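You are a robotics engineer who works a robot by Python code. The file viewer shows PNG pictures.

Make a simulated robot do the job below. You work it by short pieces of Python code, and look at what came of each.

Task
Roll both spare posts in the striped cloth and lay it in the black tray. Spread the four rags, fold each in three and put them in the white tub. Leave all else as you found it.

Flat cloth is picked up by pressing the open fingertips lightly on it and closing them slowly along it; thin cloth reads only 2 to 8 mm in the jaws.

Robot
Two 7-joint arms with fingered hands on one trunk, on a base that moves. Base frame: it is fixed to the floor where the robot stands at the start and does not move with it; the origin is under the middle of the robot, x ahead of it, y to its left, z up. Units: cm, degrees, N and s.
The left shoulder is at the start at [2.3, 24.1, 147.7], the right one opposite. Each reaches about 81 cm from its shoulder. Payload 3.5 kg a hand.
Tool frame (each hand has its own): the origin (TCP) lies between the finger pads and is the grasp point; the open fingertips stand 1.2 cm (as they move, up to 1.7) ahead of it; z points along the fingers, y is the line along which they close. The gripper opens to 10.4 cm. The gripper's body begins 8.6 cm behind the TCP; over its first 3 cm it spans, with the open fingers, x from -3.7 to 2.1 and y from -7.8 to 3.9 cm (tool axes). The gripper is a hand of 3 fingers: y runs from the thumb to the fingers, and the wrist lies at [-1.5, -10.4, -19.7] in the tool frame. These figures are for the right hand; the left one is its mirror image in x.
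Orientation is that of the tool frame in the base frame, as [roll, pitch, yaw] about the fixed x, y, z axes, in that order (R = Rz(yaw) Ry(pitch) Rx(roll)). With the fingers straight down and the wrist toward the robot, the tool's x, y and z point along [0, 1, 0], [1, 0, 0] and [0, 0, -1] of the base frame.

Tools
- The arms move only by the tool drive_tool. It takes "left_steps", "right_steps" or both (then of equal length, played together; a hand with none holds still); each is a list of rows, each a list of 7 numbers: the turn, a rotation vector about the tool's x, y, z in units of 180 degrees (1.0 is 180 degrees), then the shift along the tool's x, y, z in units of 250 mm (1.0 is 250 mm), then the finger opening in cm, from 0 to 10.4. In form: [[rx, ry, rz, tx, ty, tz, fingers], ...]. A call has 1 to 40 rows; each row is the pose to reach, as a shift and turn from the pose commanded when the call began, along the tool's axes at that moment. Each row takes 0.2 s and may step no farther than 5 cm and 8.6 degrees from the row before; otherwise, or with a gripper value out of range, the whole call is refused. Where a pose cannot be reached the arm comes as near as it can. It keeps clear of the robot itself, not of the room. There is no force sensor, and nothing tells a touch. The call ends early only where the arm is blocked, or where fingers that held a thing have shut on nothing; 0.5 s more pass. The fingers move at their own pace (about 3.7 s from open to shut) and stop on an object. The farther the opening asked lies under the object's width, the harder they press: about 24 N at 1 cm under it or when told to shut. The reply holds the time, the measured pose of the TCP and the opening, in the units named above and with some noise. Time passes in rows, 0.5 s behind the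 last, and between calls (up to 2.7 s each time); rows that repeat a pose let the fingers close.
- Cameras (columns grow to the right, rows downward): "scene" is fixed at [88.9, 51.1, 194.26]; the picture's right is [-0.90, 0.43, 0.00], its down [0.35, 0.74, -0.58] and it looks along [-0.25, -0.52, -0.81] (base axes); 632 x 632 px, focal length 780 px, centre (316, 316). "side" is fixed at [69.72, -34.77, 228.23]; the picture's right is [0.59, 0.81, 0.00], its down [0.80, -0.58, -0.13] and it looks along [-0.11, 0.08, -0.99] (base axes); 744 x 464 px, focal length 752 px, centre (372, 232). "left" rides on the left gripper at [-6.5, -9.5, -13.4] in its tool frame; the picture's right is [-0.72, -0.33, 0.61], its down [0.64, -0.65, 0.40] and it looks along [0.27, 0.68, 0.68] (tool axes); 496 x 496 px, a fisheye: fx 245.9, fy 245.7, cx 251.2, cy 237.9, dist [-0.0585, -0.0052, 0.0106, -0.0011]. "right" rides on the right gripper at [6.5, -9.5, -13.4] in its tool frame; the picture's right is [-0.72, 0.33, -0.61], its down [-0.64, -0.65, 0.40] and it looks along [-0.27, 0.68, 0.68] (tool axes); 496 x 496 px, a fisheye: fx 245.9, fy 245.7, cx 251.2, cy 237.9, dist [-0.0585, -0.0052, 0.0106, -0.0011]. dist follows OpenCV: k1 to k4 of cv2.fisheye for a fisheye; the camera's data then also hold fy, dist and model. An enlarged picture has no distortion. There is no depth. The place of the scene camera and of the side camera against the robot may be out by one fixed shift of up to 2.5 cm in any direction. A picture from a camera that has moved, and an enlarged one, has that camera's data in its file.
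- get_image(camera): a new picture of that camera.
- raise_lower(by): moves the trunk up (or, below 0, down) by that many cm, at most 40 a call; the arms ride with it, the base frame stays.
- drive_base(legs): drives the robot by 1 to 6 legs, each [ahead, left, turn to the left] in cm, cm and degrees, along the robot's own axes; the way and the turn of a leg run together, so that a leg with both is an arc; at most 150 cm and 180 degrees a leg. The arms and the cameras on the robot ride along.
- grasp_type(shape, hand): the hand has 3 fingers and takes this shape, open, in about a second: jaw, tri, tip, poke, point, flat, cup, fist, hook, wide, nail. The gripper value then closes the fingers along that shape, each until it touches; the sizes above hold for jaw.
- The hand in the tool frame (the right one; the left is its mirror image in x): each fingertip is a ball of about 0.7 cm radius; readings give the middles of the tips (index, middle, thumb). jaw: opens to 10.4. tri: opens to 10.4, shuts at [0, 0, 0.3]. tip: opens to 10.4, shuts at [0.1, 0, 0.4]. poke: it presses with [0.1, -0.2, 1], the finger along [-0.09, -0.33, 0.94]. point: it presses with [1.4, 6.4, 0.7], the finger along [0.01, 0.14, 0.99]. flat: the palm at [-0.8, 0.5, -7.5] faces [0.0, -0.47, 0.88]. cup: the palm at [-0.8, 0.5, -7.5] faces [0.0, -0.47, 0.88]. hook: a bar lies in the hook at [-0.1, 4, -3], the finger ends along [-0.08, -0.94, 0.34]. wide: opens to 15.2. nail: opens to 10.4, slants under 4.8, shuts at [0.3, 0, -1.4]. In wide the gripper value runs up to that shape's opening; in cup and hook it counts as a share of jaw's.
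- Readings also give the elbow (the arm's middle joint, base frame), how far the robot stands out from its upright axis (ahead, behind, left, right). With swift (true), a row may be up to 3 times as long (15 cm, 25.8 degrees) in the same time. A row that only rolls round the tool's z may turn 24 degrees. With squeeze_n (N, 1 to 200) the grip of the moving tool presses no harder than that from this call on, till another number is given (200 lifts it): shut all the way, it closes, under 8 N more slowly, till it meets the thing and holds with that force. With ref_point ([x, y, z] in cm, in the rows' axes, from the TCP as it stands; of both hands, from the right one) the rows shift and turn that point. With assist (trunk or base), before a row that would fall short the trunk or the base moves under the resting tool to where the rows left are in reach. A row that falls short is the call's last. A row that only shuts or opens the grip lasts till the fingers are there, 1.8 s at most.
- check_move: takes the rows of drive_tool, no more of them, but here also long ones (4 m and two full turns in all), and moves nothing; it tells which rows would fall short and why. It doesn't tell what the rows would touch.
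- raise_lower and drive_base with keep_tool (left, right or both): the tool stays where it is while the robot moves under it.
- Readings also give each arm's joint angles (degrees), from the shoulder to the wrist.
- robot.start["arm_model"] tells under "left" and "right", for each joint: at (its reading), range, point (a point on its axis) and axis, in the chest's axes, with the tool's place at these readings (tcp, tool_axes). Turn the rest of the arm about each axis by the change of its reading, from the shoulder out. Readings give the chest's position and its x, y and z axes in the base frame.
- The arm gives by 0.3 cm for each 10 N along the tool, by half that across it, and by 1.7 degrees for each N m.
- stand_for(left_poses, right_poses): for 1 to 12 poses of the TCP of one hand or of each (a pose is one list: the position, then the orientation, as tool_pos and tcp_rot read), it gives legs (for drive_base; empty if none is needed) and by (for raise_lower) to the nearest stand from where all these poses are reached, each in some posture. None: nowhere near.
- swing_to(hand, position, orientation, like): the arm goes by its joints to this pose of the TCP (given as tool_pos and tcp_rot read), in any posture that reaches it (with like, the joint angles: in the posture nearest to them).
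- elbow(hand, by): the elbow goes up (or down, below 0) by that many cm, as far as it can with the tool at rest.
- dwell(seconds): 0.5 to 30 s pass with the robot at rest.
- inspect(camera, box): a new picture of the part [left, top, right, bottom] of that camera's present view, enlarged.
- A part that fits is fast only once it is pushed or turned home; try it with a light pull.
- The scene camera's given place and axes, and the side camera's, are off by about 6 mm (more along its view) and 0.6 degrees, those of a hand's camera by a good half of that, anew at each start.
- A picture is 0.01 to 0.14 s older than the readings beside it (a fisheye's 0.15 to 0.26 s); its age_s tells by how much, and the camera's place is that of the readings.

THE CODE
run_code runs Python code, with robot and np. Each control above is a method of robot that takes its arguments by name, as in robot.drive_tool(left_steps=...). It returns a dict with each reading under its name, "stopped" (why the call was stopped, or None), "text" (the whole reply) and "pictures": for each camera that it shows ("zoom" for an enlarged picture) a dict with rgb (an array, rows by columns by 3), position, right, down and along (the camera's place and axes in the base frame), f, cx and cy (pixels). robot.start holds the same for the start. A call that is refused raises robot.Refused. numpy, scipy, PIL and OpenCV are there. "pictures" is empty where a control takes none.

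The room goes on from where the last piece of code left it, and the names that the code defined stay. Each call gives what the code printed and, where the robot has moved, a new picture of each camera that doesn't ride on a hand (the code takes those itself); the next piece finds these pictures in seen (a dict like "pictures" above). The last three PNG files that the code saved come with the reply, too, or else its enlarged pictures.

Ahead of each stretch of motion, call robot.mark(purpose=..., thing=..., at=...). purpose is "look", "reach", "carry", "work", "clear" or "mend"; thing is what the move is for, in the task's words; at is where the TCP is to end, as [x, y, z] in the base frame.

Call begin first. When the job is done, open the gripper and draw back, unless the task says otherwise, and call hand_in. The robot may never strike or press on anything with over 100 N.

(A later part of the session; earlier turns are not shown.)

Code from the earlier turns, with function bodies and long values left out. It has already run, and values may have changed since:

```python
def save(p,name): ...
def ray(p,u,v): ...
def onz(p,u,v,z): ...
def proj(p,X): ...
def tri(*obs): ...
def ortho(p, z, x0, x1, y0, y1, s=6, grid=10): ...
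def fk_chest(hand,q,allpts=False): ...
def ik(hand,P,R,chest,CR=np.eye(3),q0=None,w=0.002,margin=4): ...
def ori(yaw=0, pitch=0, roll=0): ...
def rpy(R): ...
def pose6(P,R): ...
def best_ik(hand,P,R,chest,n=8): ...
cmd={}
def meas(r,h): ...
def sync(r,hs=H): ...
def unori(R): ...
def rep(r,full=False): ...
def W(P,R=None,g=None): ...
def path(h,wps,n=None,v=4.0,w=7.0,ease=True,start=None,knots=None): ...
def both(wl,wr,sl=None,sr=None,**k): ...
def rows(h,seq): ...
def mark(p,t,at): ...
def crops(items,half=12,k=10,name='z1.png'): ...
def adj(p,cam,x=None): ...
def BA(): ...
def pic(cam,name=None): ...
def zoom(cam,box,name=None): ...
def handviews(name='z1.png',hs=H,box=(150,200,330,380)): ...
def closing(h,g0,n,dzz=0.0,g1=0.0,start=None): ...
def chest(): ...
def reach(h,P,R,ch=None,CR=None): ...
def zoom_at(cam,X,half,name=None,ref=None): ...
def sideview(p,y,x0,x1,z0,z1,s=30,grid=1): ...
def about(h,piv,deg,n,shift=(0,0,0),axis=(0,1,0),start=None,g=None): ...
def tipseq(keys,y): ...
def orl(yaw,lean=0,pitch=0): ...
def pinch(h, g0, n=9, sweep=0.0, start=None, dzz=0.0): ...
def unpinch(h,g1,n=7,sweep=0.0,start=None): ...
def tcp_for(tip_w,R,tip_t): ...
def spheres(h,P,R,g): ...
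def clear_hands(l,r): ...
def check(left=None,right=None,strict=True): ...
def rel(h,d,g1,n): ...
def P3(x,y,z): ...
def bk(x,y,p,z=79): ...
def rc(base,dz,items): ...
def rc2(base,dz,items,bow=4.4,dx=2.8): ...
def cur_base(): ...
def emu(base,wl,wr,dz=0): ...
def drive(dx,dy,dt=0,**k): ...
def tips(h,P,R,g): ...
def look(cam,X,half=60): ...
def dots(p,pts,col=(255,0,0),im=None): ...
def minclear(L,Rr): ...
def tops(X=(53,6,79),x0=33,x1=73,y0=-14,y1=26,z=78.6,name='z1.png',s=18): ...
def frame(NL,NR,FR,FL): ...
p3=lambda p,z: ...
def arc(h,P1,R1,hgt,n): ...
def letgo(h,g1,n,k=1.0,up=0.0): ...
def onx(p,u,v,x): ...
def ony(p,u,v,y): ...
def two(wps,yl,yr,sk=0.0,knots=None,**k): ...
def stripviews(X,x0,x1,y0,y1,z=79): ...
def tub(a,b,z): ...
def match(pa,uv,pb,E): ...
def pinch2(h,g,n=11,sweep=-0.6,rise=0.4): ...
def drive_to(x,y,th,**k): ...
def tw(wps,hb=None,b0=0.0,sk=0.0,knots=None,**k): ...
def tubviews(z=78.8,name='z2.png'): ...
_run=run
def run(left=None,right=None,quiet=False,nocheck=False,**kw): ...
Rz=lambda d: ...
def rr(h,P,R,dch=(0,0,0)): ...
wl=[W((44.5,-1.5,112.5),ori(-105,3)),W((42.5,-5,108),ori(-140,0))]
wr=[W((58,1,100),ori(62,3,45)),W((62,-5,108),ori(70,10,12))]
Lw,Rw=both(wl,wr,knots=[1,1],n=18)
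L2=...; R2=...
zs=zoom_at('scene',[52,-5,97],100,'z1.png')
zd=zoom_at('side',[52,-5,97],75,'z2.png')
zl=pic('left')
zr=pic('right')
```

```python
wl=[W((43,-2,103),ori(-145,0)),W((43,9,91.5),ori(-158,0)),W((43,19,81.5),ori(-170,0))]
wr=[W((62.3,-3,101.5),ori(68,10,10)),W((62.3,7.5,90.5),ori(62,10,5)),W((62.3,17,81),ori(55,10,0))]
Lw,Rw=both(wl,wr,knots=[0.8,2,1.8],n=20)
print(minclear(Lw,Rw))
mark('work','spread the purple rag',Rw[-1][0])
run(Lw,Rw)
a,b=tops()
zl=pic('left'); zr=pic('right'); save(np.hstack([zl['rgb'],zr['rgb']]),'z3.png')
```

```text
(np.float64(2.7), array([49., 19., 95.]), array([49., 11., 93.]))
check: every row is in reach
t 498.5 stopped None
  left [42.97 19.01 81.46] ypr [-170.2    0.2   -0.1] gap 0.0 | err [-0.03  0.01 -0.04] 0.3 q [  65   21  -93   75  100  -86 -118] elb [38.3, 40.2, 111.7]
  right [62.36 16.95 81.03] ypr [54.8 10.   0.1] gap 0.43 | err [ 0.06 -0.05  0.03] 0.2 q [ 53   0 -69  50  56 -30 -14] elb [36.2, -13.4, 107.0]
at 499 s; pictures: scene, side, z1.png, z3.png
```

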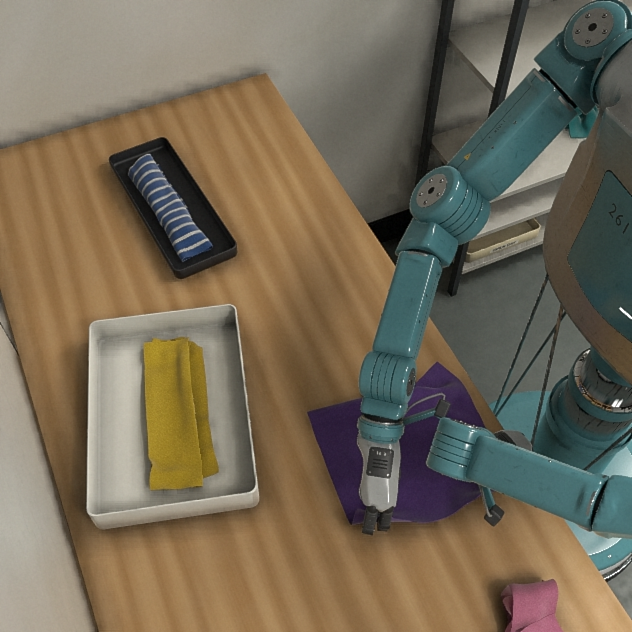

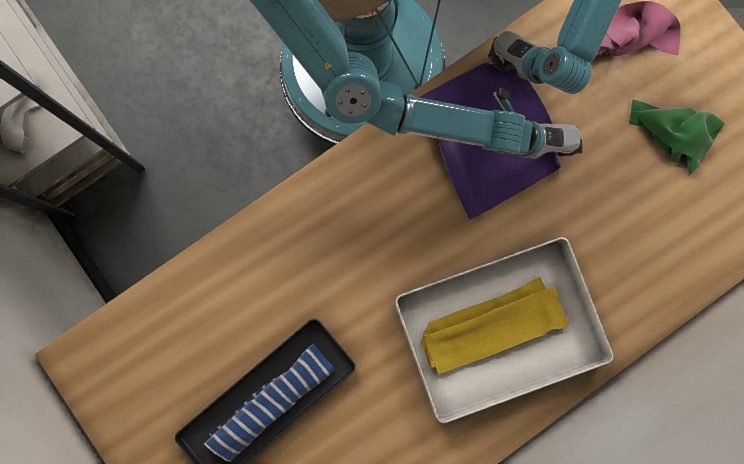

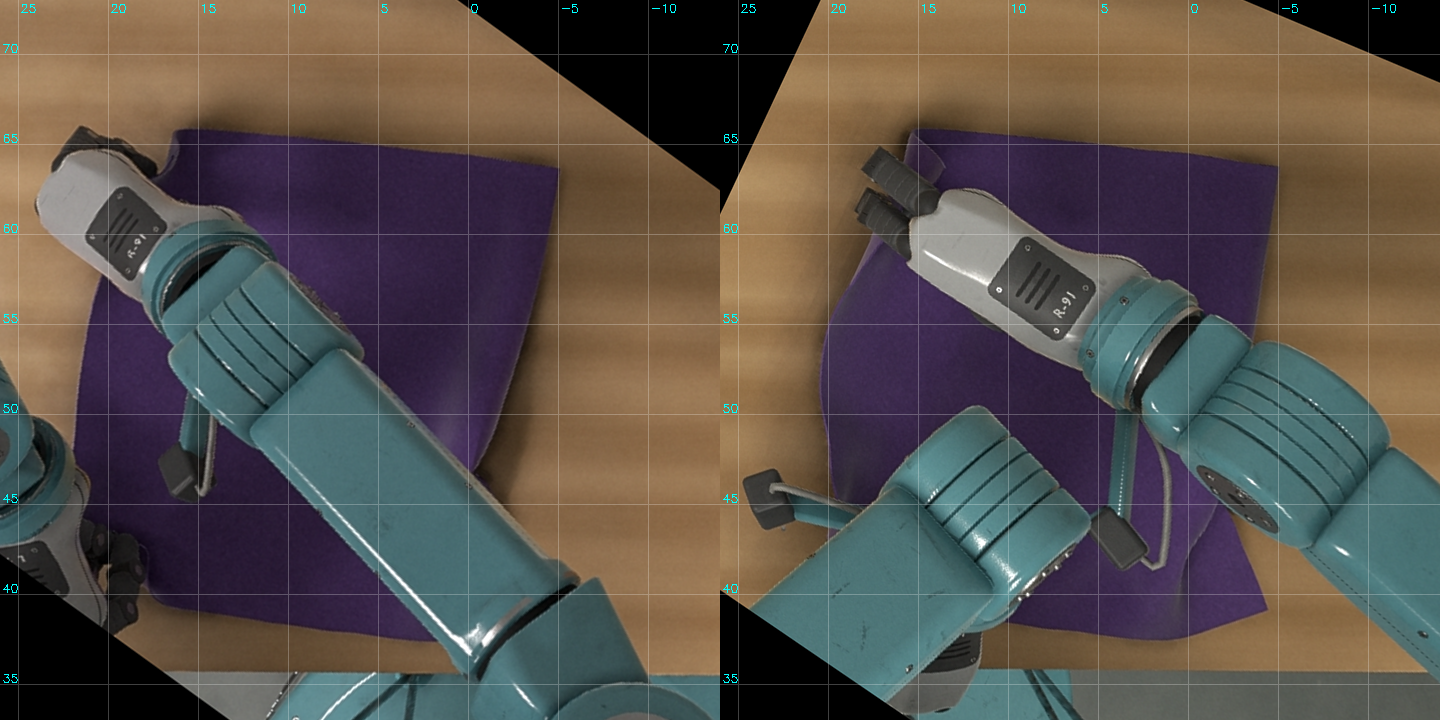

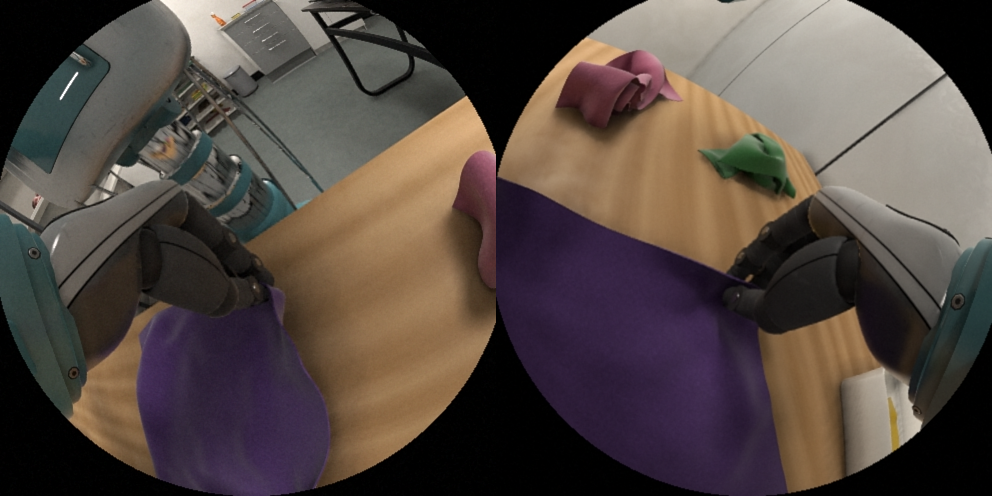

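```python
wl=[W((44.8,22.5,81.0),ori(-172,0))]
wr=[W((64.3,19.6,80.6),ori(52,8,0))]
Lw,Rw=both(wl,wr,n=5)
print(minclear(Lw,Rw))
mark('work','spread the purple rag',Rw[-1][0])
run(Lw,Rw)
a,b=tops()
zl=look('left',[45,0,79],70); zr=look('right',[50,2,79],90); save(np.hstack([zl['rgb'],zr['rgb']]),'z3.png')
```

```text
(np.float64(2.3), array([50., 22., 94.]), array([51., 14., 93.]))
check: every row is in reach
t 500.0 stopped None
  left [44.79 22.57 81.  ] ypr [-172.     0.1   -0.2] gap 0.0 | err [-0.01  0.07  0.  ] 0.2 q [  65   23  -93   71  100  -88 -125] elb [38.1, 41.3, 112.1]
  right [64.28 19.62 80.63] ypr [52.3  7.9  0.2] gap 0.43 | err [-0.02  0.02  0.03] 0.4 q [ 59 -12 -76  27  72 -26 -23] elb [37.1, -6.9, 110.3]
at 500 s; pictures: scene, side, z1.png, z3.png
```

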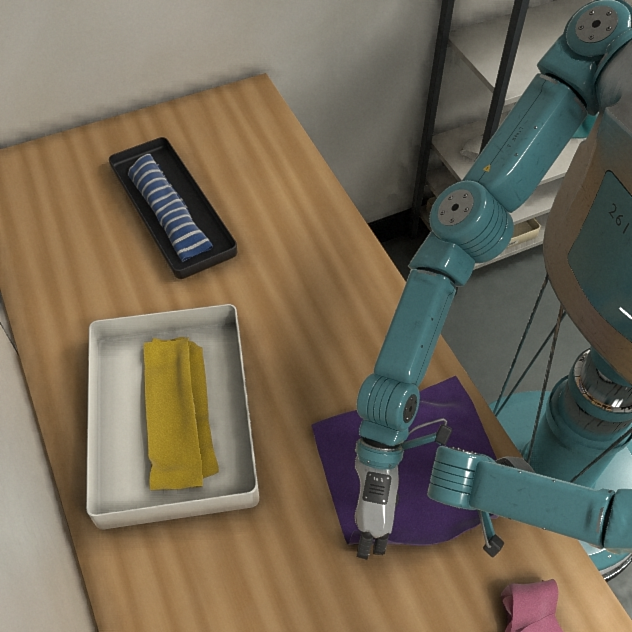

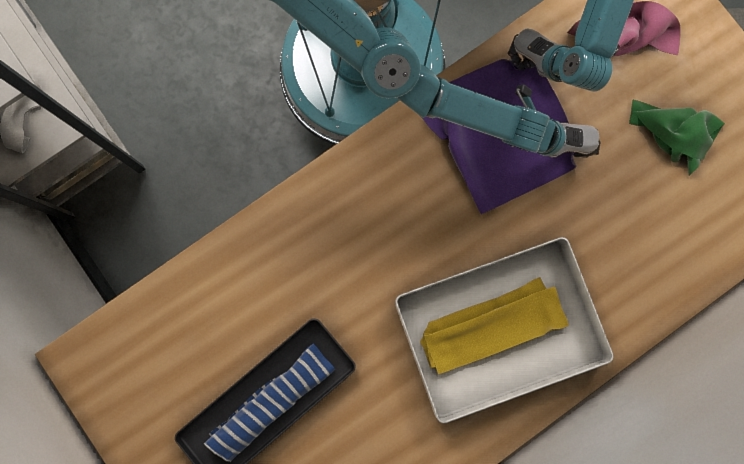

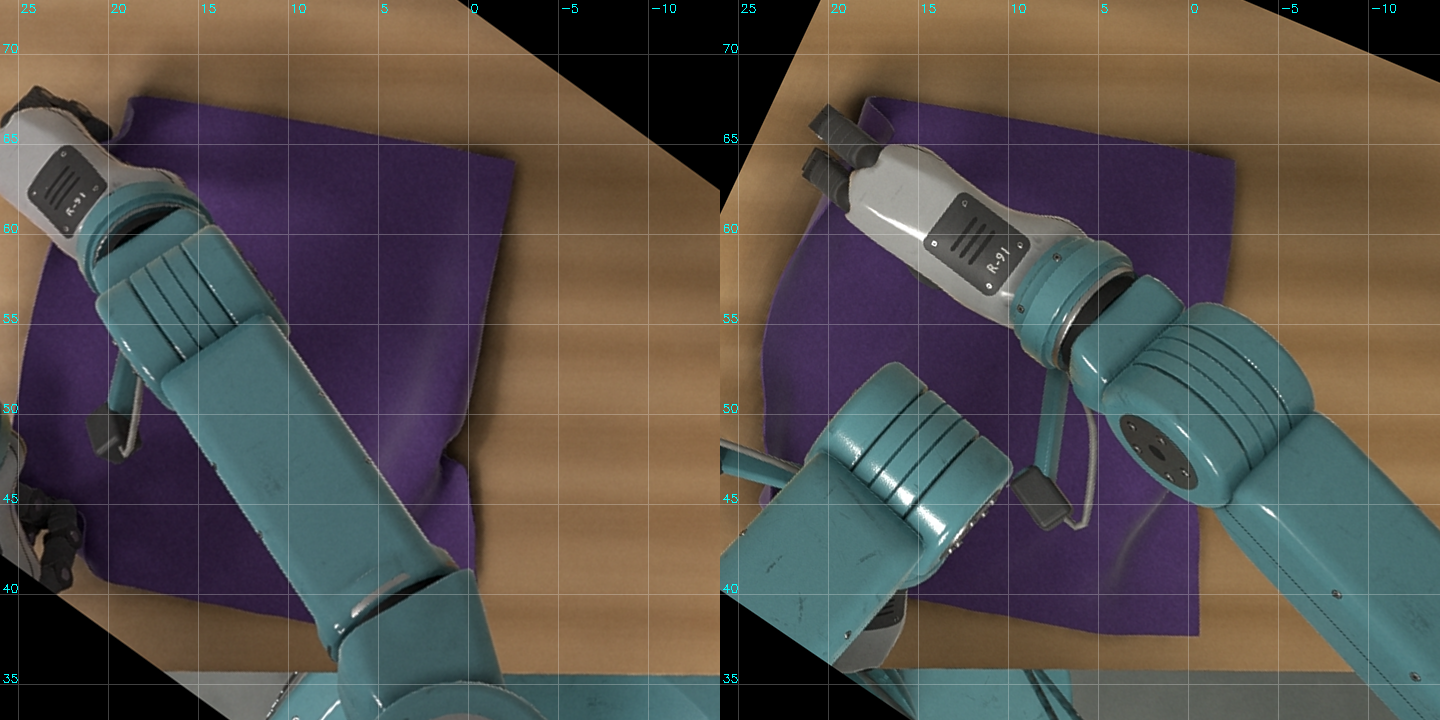

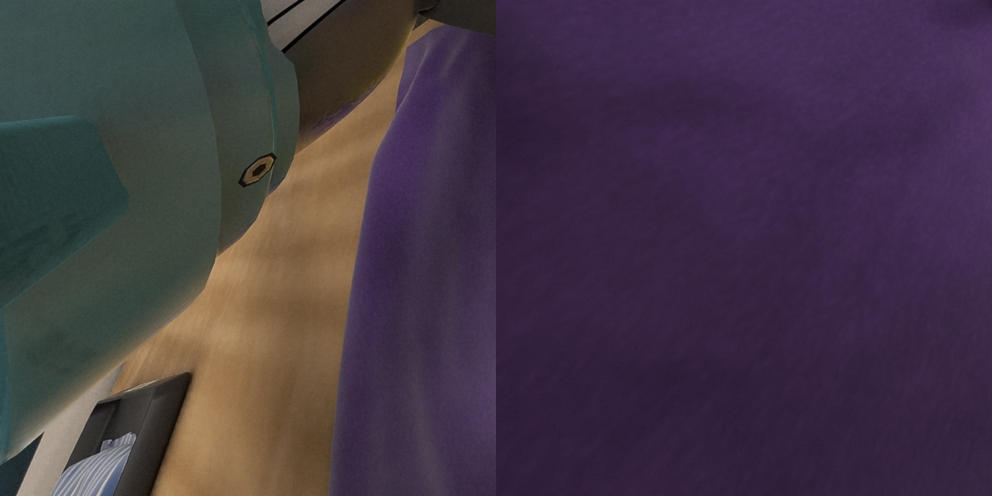

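```python
l1=letgo('left',3.6,6,k=0.8,up=0.8); r1=letgo('right',3.6,6,k=0.3,up=0.8)
wl=[W((44,26,88),ori(-140,0),4.4),W((50,29,92),ori(-60,0),4.4),W((55,27,92),ori(0,8),4.4)]
wr=[W((63,16,88),ori(45,8),4.4),W((59,3,92),ori(22,8),4.4),W((54,-5,92),ori(8,8),4.4)]
Lw,Rw=both(wl,wr,sl=l1[-1],sr=r1[-1],knots=[1,1.7,1.5],n=27)
print(minclear(l1+Lw,r1+Rw))
mark('clear','purple rag',Lw[-1][0])
run(l1+Lw,r1+Rw)
a,b=tops(X=(53,11,79),y0=-9,y1=31)
```

```text
(np.float64(2.0), array([51., 22., 97.]), array([52., 15., 94.]))
check: every row is in reach
Traceback (most recent call last):
  File "code197", line 8, in <module>
    run(l1+Lw,r1+Rw)
    ~~~^^^^^^^^^^^^^
  File "code157", line 4, in run
    return _run(left,right,quiet,**kw)
  File "code11", line 56, in run
    r=robot.drive_tool(**a,**kw)
Refused: row 18 steps farther than a row can; nothing moved
at 500 s; pictures: scene, side
```

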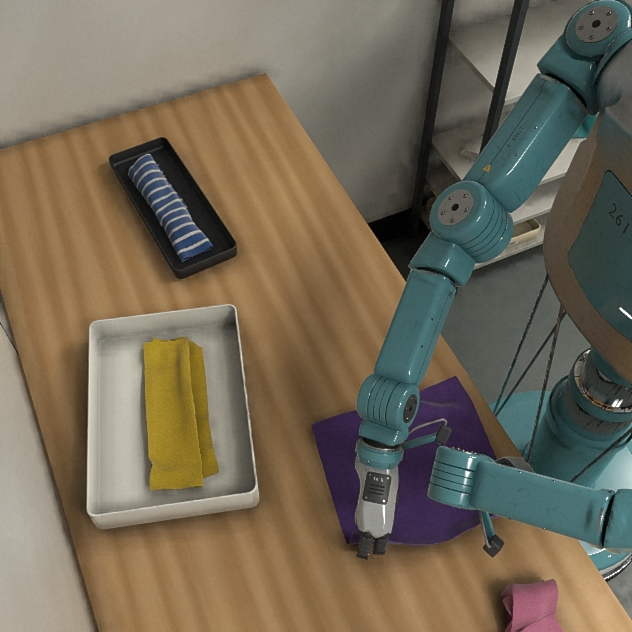

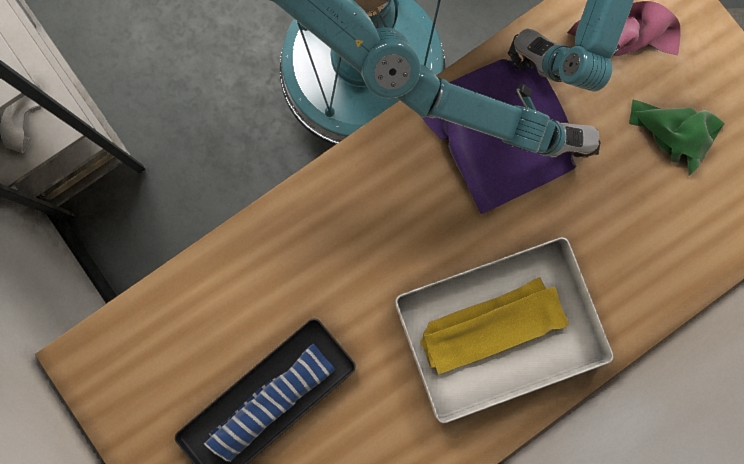

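```python
Lw,Rw=both(wl,wr,sl=l1[-1],sr=r1[-1],knots=[1,1.9,1.5],n=28,ease=False)
print(minclear(l1+Lw,r1+Rw))
mark('clear','purple rag',Lw[-1][0])
run(l1+Lw,r1+Rw)
a,b=tops(X=(53,11,79),y0=-9,y1=31)
```

```text
(np.float64(2.0), array([51., 22., 97.]), array([52., 15., 94.]))
check: every row is in reach
t 507.3 stopped None
  left [55.07 27.04 92.  ] ypr [ 0.3  8.2 -0.1] gap 4.23 | err [0.07 0.04 0.  ] 0.4 q [ 49  49 -70 122  14 -74  74] elb [28.9, 53.2, 111.4]
  right [54.03 -4.98 92.04] ypr [8.  8.  0.1] gap 4.2 | err [0.03 0.02 0.04] 0.1 q [ 49  42 -72 122  13 -75  68] elb [30.6, -34.2, 109.7]
at 507 s; pictures: scene, side, z1.png
```

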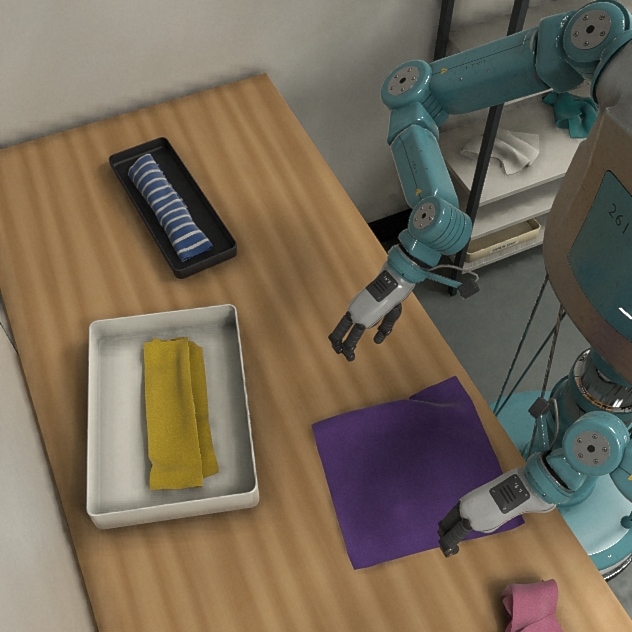

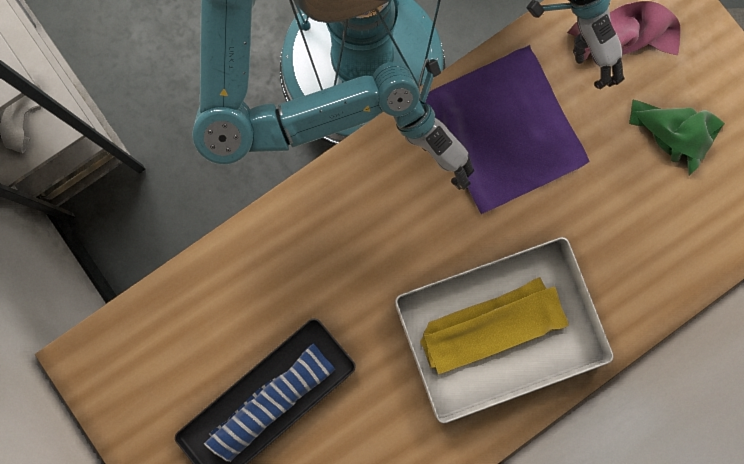

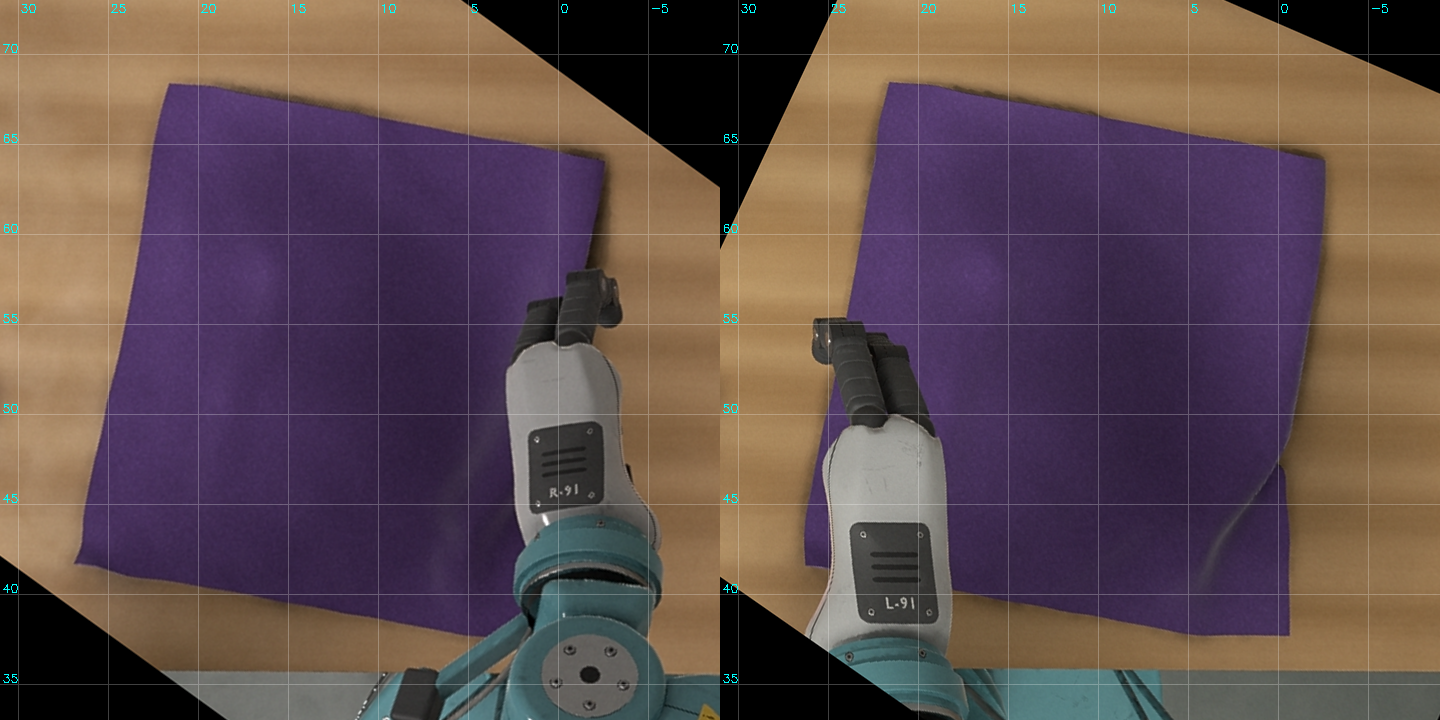

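```python
zr=look('right',[56,-1,79],60); zl=look('left',[60,2,79],45); save(np.hstack([zl['rgb'],zr['rgb']]),'z3.png')
zs=zoom_at('scene',[58,0,79],55,'z1.png'); zd=zoom_at('side',[60,0,79],40,'z2.png')
```

```text
at 507 s; pictures: z3.png, z1.png, z2.png
```

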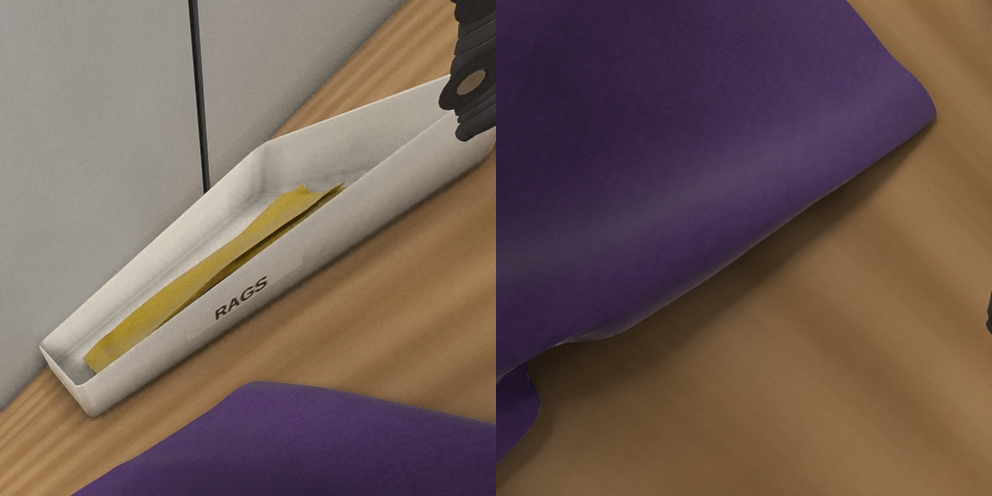

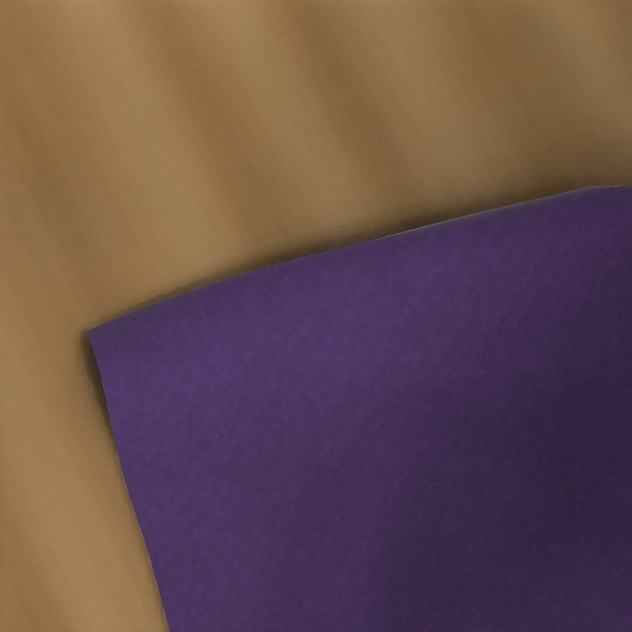

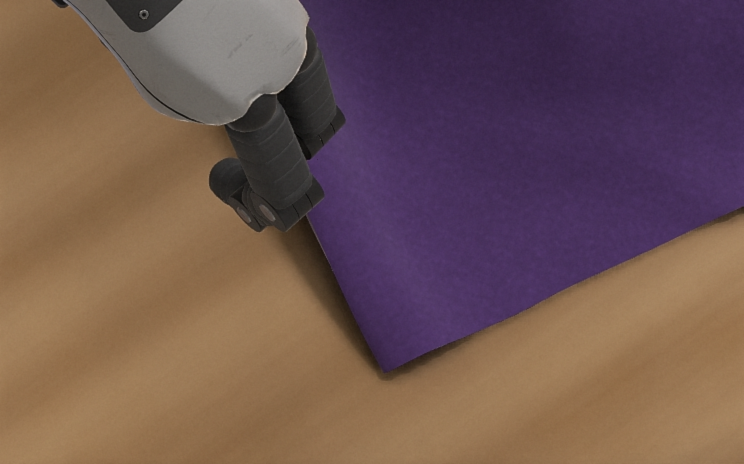

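```python
Rg=ori(10,8); Pg=np.array([60.6,1.8,79.0])
s=path('right',[W(Pg+[-0.5,-0.5,4.5],Rg,3.6),W(Pg,Rg,3.6)],v=3.0)
s+=pinch('right',3.6,9,0.0,start=s[-1])
s+=path('right',[W(Pg+[-0.6,1.2,5.5],ori(10,8,-14),0)],start=s[-1],n=6)
mark('work','spread the purple rag',Pg)
run(right=s,squeeze_n=20)
a,b=tops(X=(53,11,79),y0=-9,y1=31)
zr=look('right',[58,0,81],90); zl=look('left',[60,2,80],45); save(np.hstack([zl['rgb'],zr['rgb']]),'z3.png')
```

```text
check: every row is in reach
t 513.3 stopped None
  left [55.02 26.99 92.03] ypr [ 0.1  8.2 -0.1] gap 4.23 | err [ 0.02 -0.01  0.03] 0.2 q [ 49  49 -71 122  14 -74  73] elb [28.9, 53.2, 111.5]
  right [59.95  2.99 84.51] ypr [  9.9   7.6 -13.8] gap 0.36 | err [-0.05 -0.01  0.01] 0.5 q [ 51  15 -79  88   2 -76  64] elb [35.1, -21.2, 106.3]
at 514 s; pictures: scene, side, z1.png, z3.png
```

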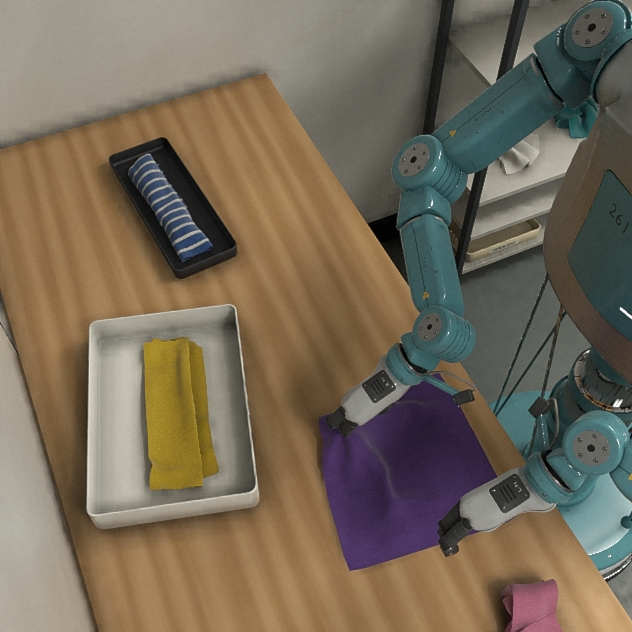

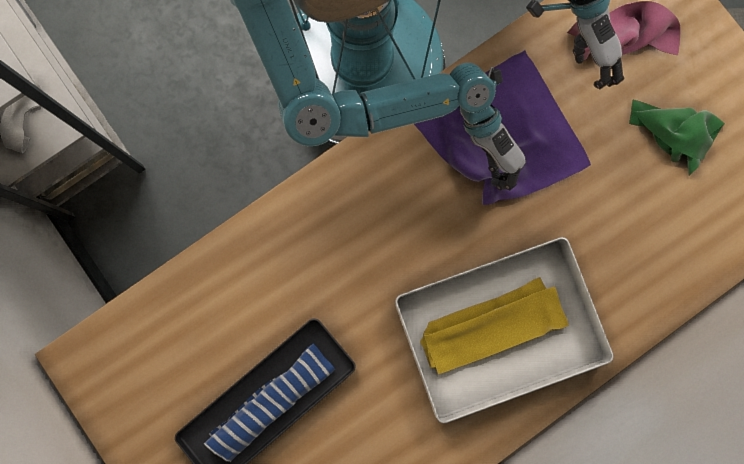

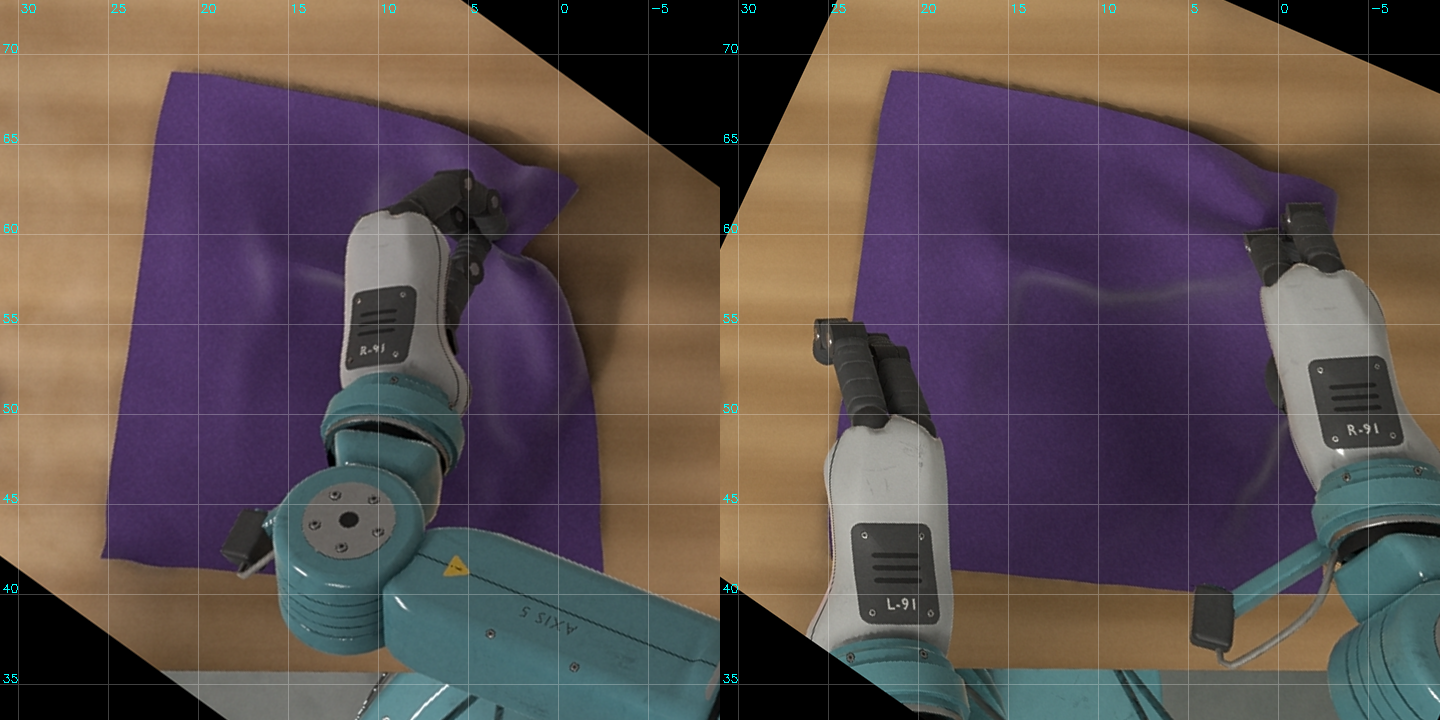

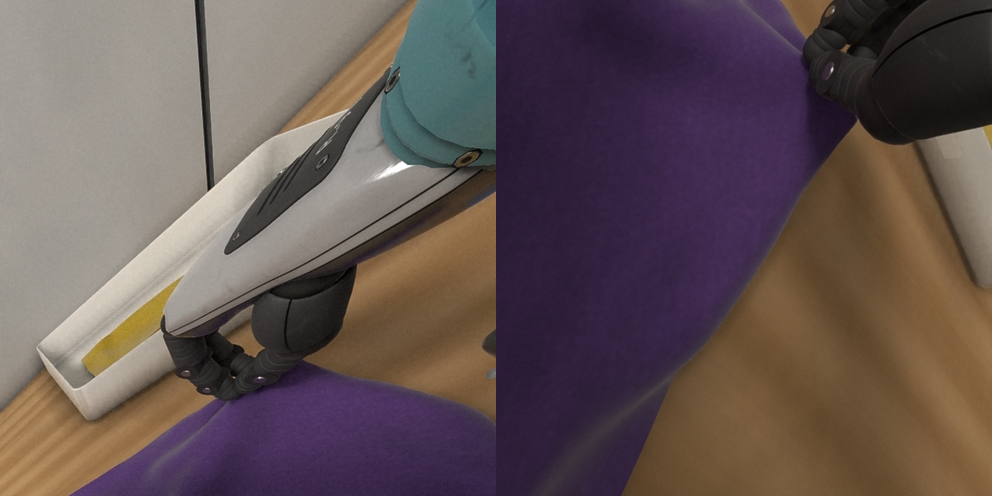

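```python
zs=zoom_at('scene',[59,0,81],50,'z1.png'); zd=zoom_at('side',[59,0,81],36,'z2.png')
zr=look('right',[60,-1,82],50); zl=pic('right'); save(np.hstack([zl['rgb'],zr['rgb']]),'z3.png')
```

```text
at 514 s; pictures: z1.png, z2.png, z3.png
```

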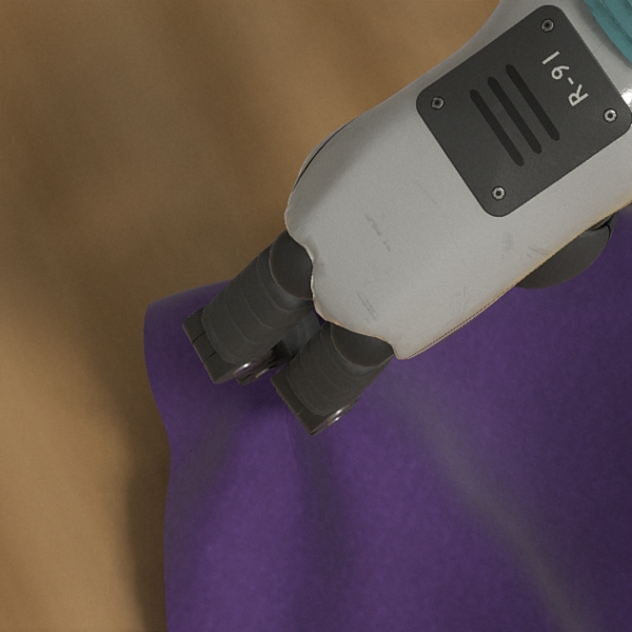

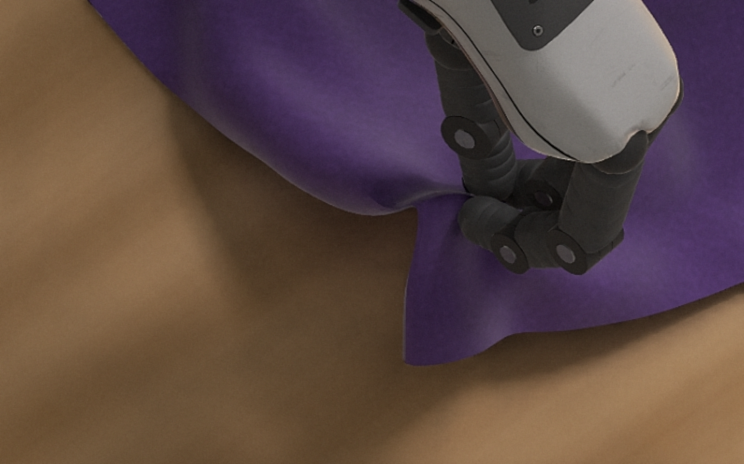

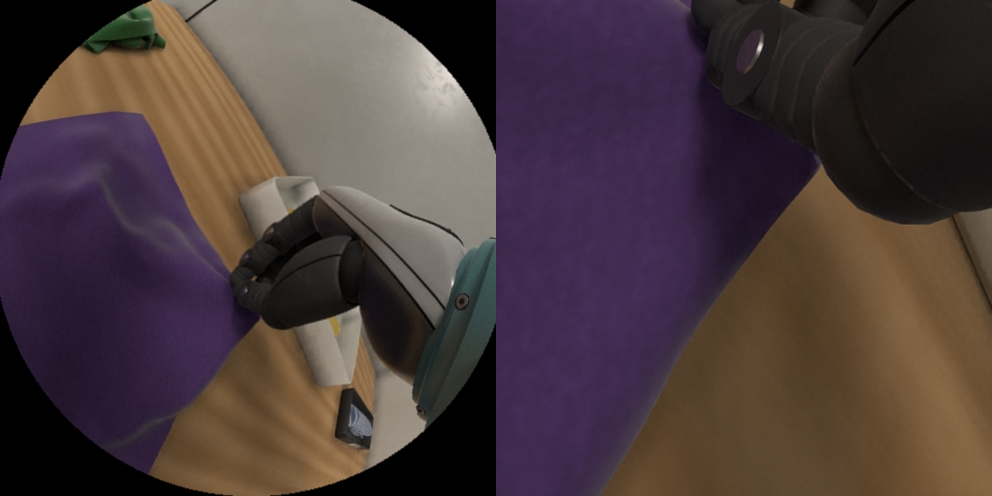

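```python
s=path('right',[W([58.5,4.5,88.5],ori(10,8,-38),0)],n=5)
check(right=s); print(minclear([cmd['left']]*len(s),s))
mark('work','spread the purple rag',s[-1][0])
run(right=s)
a,b=tops(X=(53,11,79),y0=-9,y1=31)
zd=zoom_at('side',[57,1,82],45,'z2.png')
zl=look('left',[58,2,82],60); zr=pic('right'); save(np.hstack([zl['rgb'],zr['rgb']]),'z3.png')
```

```text
check: every row is in reach
(np.float64(0.3), array([ 43.,  20., 105.]), array([ 44.,  13., 103.]))
check: every row is in reach
t 515.0 stopped None
  left [55.03 26.96 92.02] ypr [0.1 8.2 0. ] gap 4.23 | err [ 0.03 -0.04  0.02] 0.2 q [ 49  49 -71 122  14 -74  73] elb [28.9, 53.2, 111.5]
  right [58.53  4.53 88.54] ypr [ 10.1   8.  -38.3] gap 0.36 | err [0.03 0.03 0.04] 0.3 q [  56    1  -87   79   -5 -100   55] elb [36.6, -13.4, 107.5]
at 515 s; pictures: scene, side, z1.png, z2.png, z3.png
```

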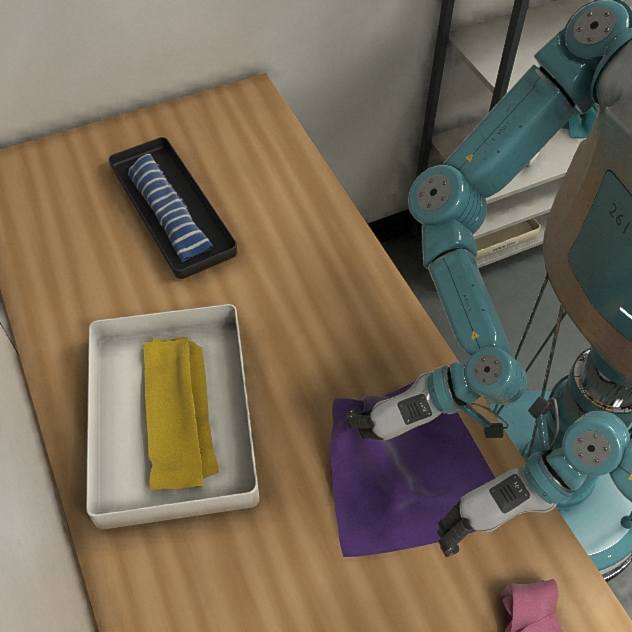

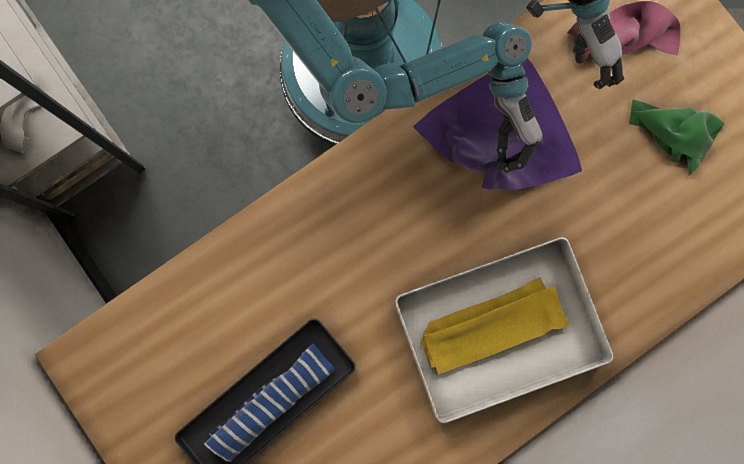

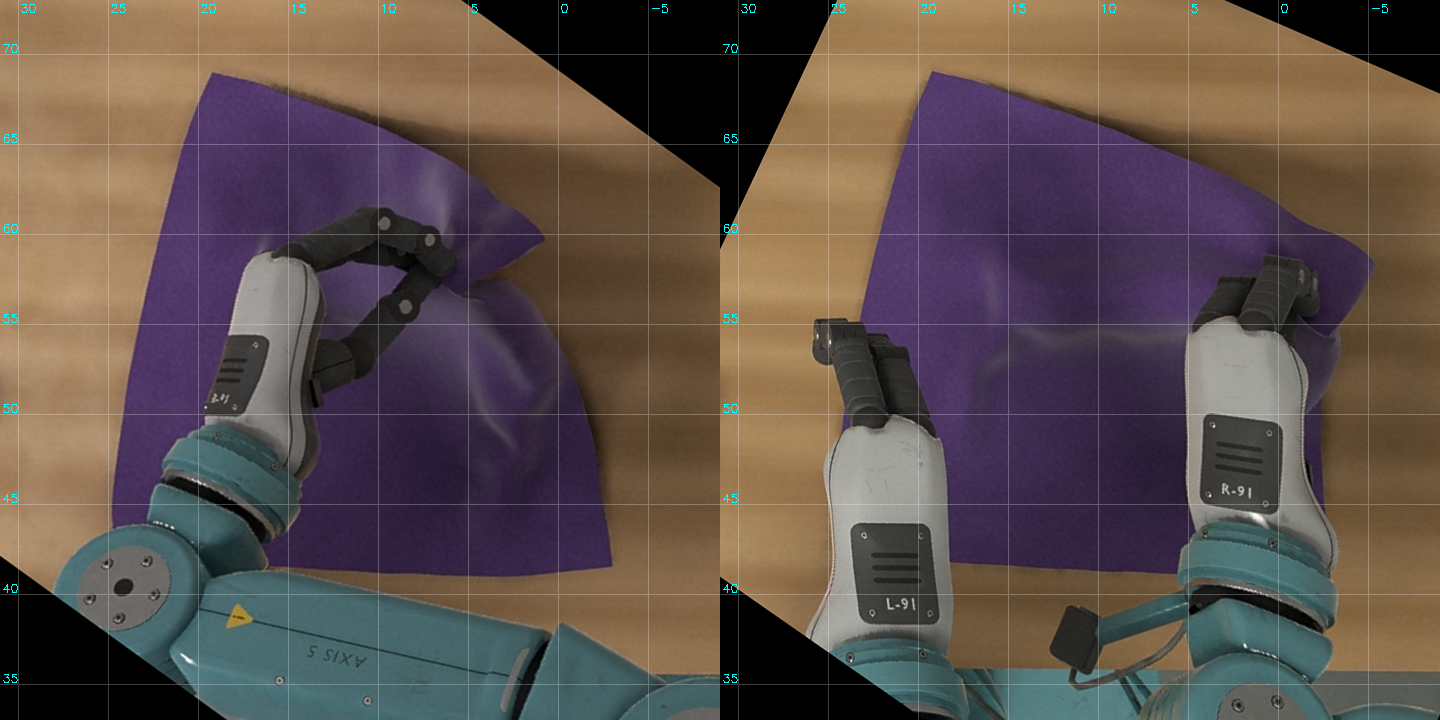

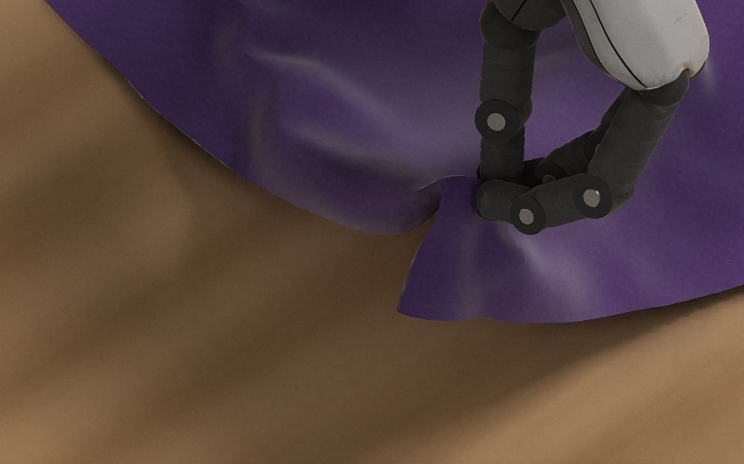

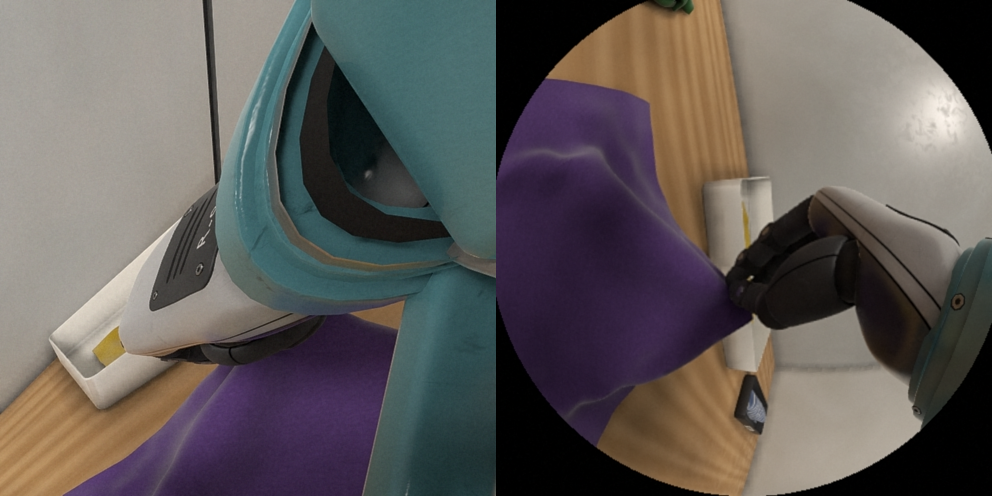

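```python
_run_prev=run
def run(left=None,right=None,quiet=False,nocheck=False,minc=1.0,**kw):
    n=max(len(left or []),len(right or []))
    L=list(left or [cmd['left']]); R=list(right or [cmd['right']]); L+=[L[-1]]*(n-len(L)); R+=[R[-1]]*(n-len(R))
    c=minclear(L,R); c0=clear_hands(cmd['left'],cmd['right'])[0]
    if c[0]<min(minc,c0-0.05): raise RuntimeError(f'hands too close {c}')
    if not nocheck: check(left,right)
    return _run(left,right,quiet,**kw)
s=path('right',[W([63.3,-0.5,84.5],ori(5,8,-30),0)],n=5)
s+=[(s[-1][0]+[0,0,0.1*i],s[-1][1],g) for i,g in enumerate([1.2,2.4,3.6,4.4])]
s+=path('right',[W([60,-3,91],ori(3,8,0),4.4)],start=s[-1],n=6)
mark('work','spread the purple rag',s[4][0])
run(right=s)
a,b=tops(X=(53,11,79),y0=-9,y1=31)
zr=pic('right'); zl=pic('left'); save(np.hstack([zl['rgb'],zr['rgb']]),'z3.png')
```

```text
check: every row is in reach
t 519.9 stopped None
  left [55.03 27.   92.  ] ypr [ 0.1  8.1 -0.1] gap 4.23 | err [0.03 0.   0.  ] 0.2 q [ 49  49 -71 122  14 -74  73] elb [28.9, 53.2, 111.5]
  right [60.06 -3.02 91.02] ypr [2.9 8.  0.2] gap 4.05 | err [ 0.06 -0.02  0.02] 0.2 q [ 50  32 -68 106  13 -74  66] elb [33.1, -29.5, 108.3]
at 520 s; pictures: scene, side, z1.png, z3.png
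```

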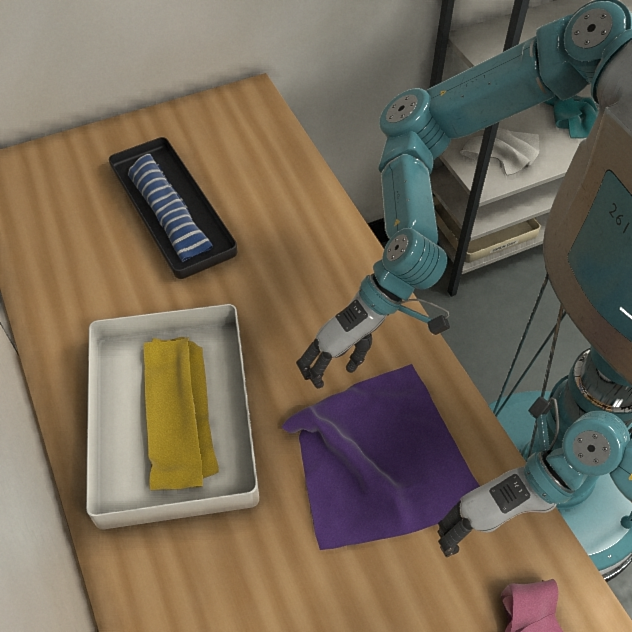

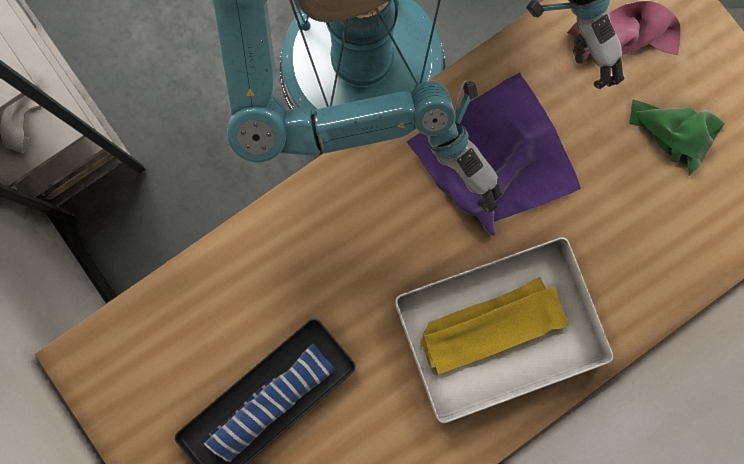

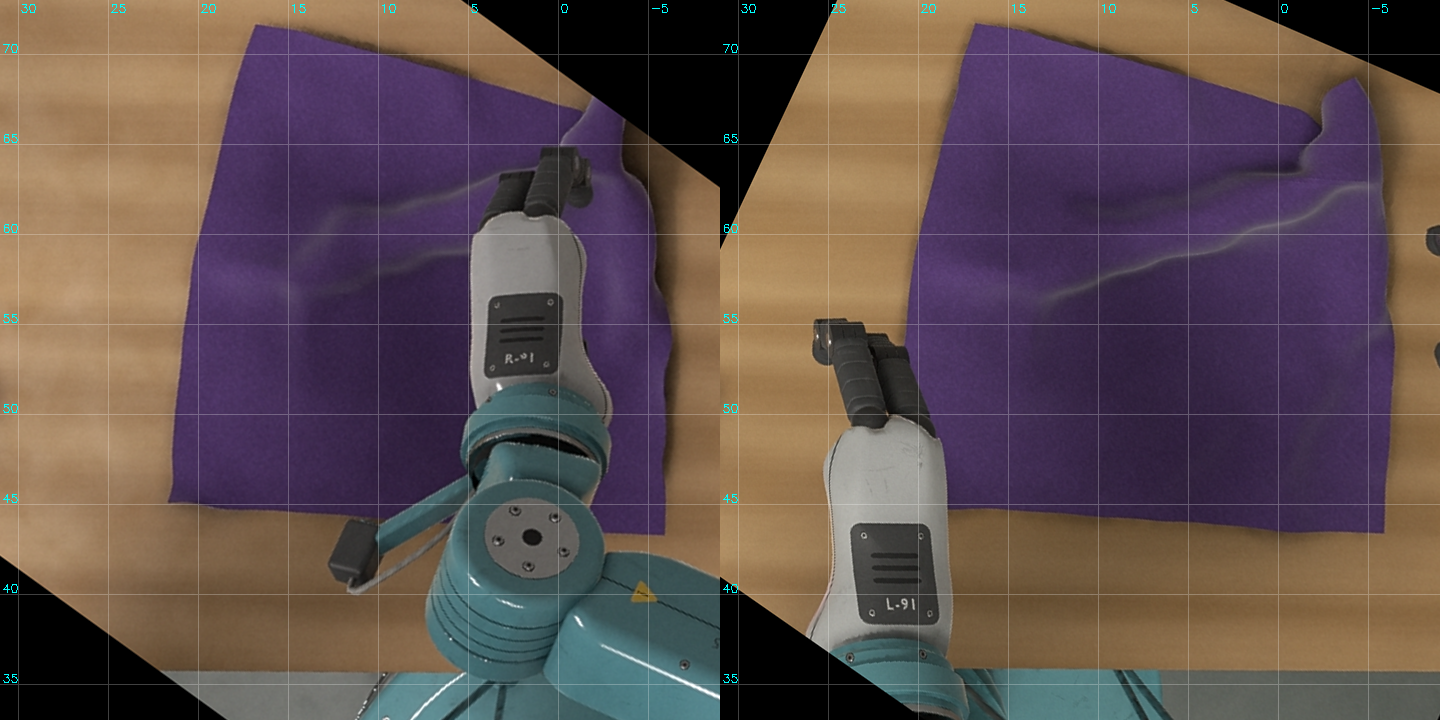

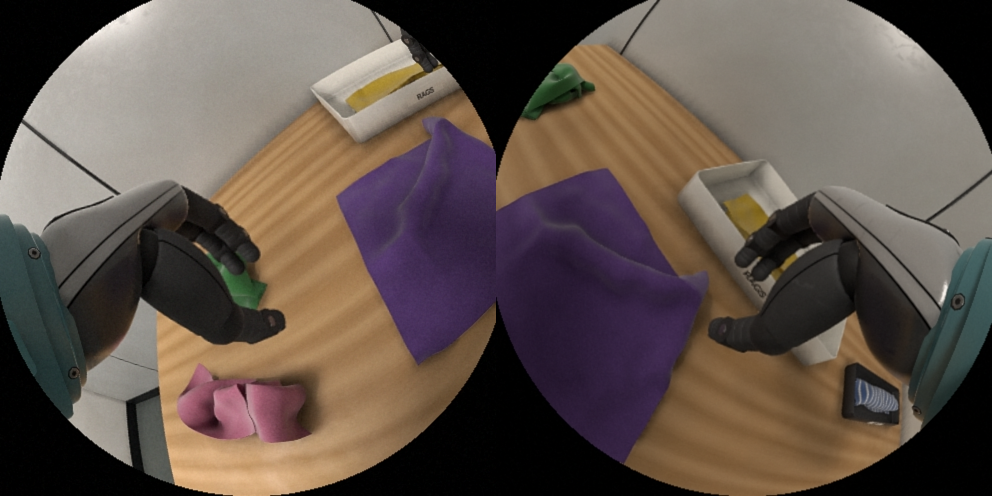

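```python
zs=zoom_at('scene',[64,-2,80],45,'z1.png'); zd=zoom_at('side',[65,-2,80],32,'z2.png')
zr=look('right',[65,-2,80],45); zl=look('left',[65,-2,80],30); save(np.hstack([zl['rgb'],zr['rgb']]),'z3.png')
```

```text
at 520 s; pictures: z1.png, z2.png, z3.png
```

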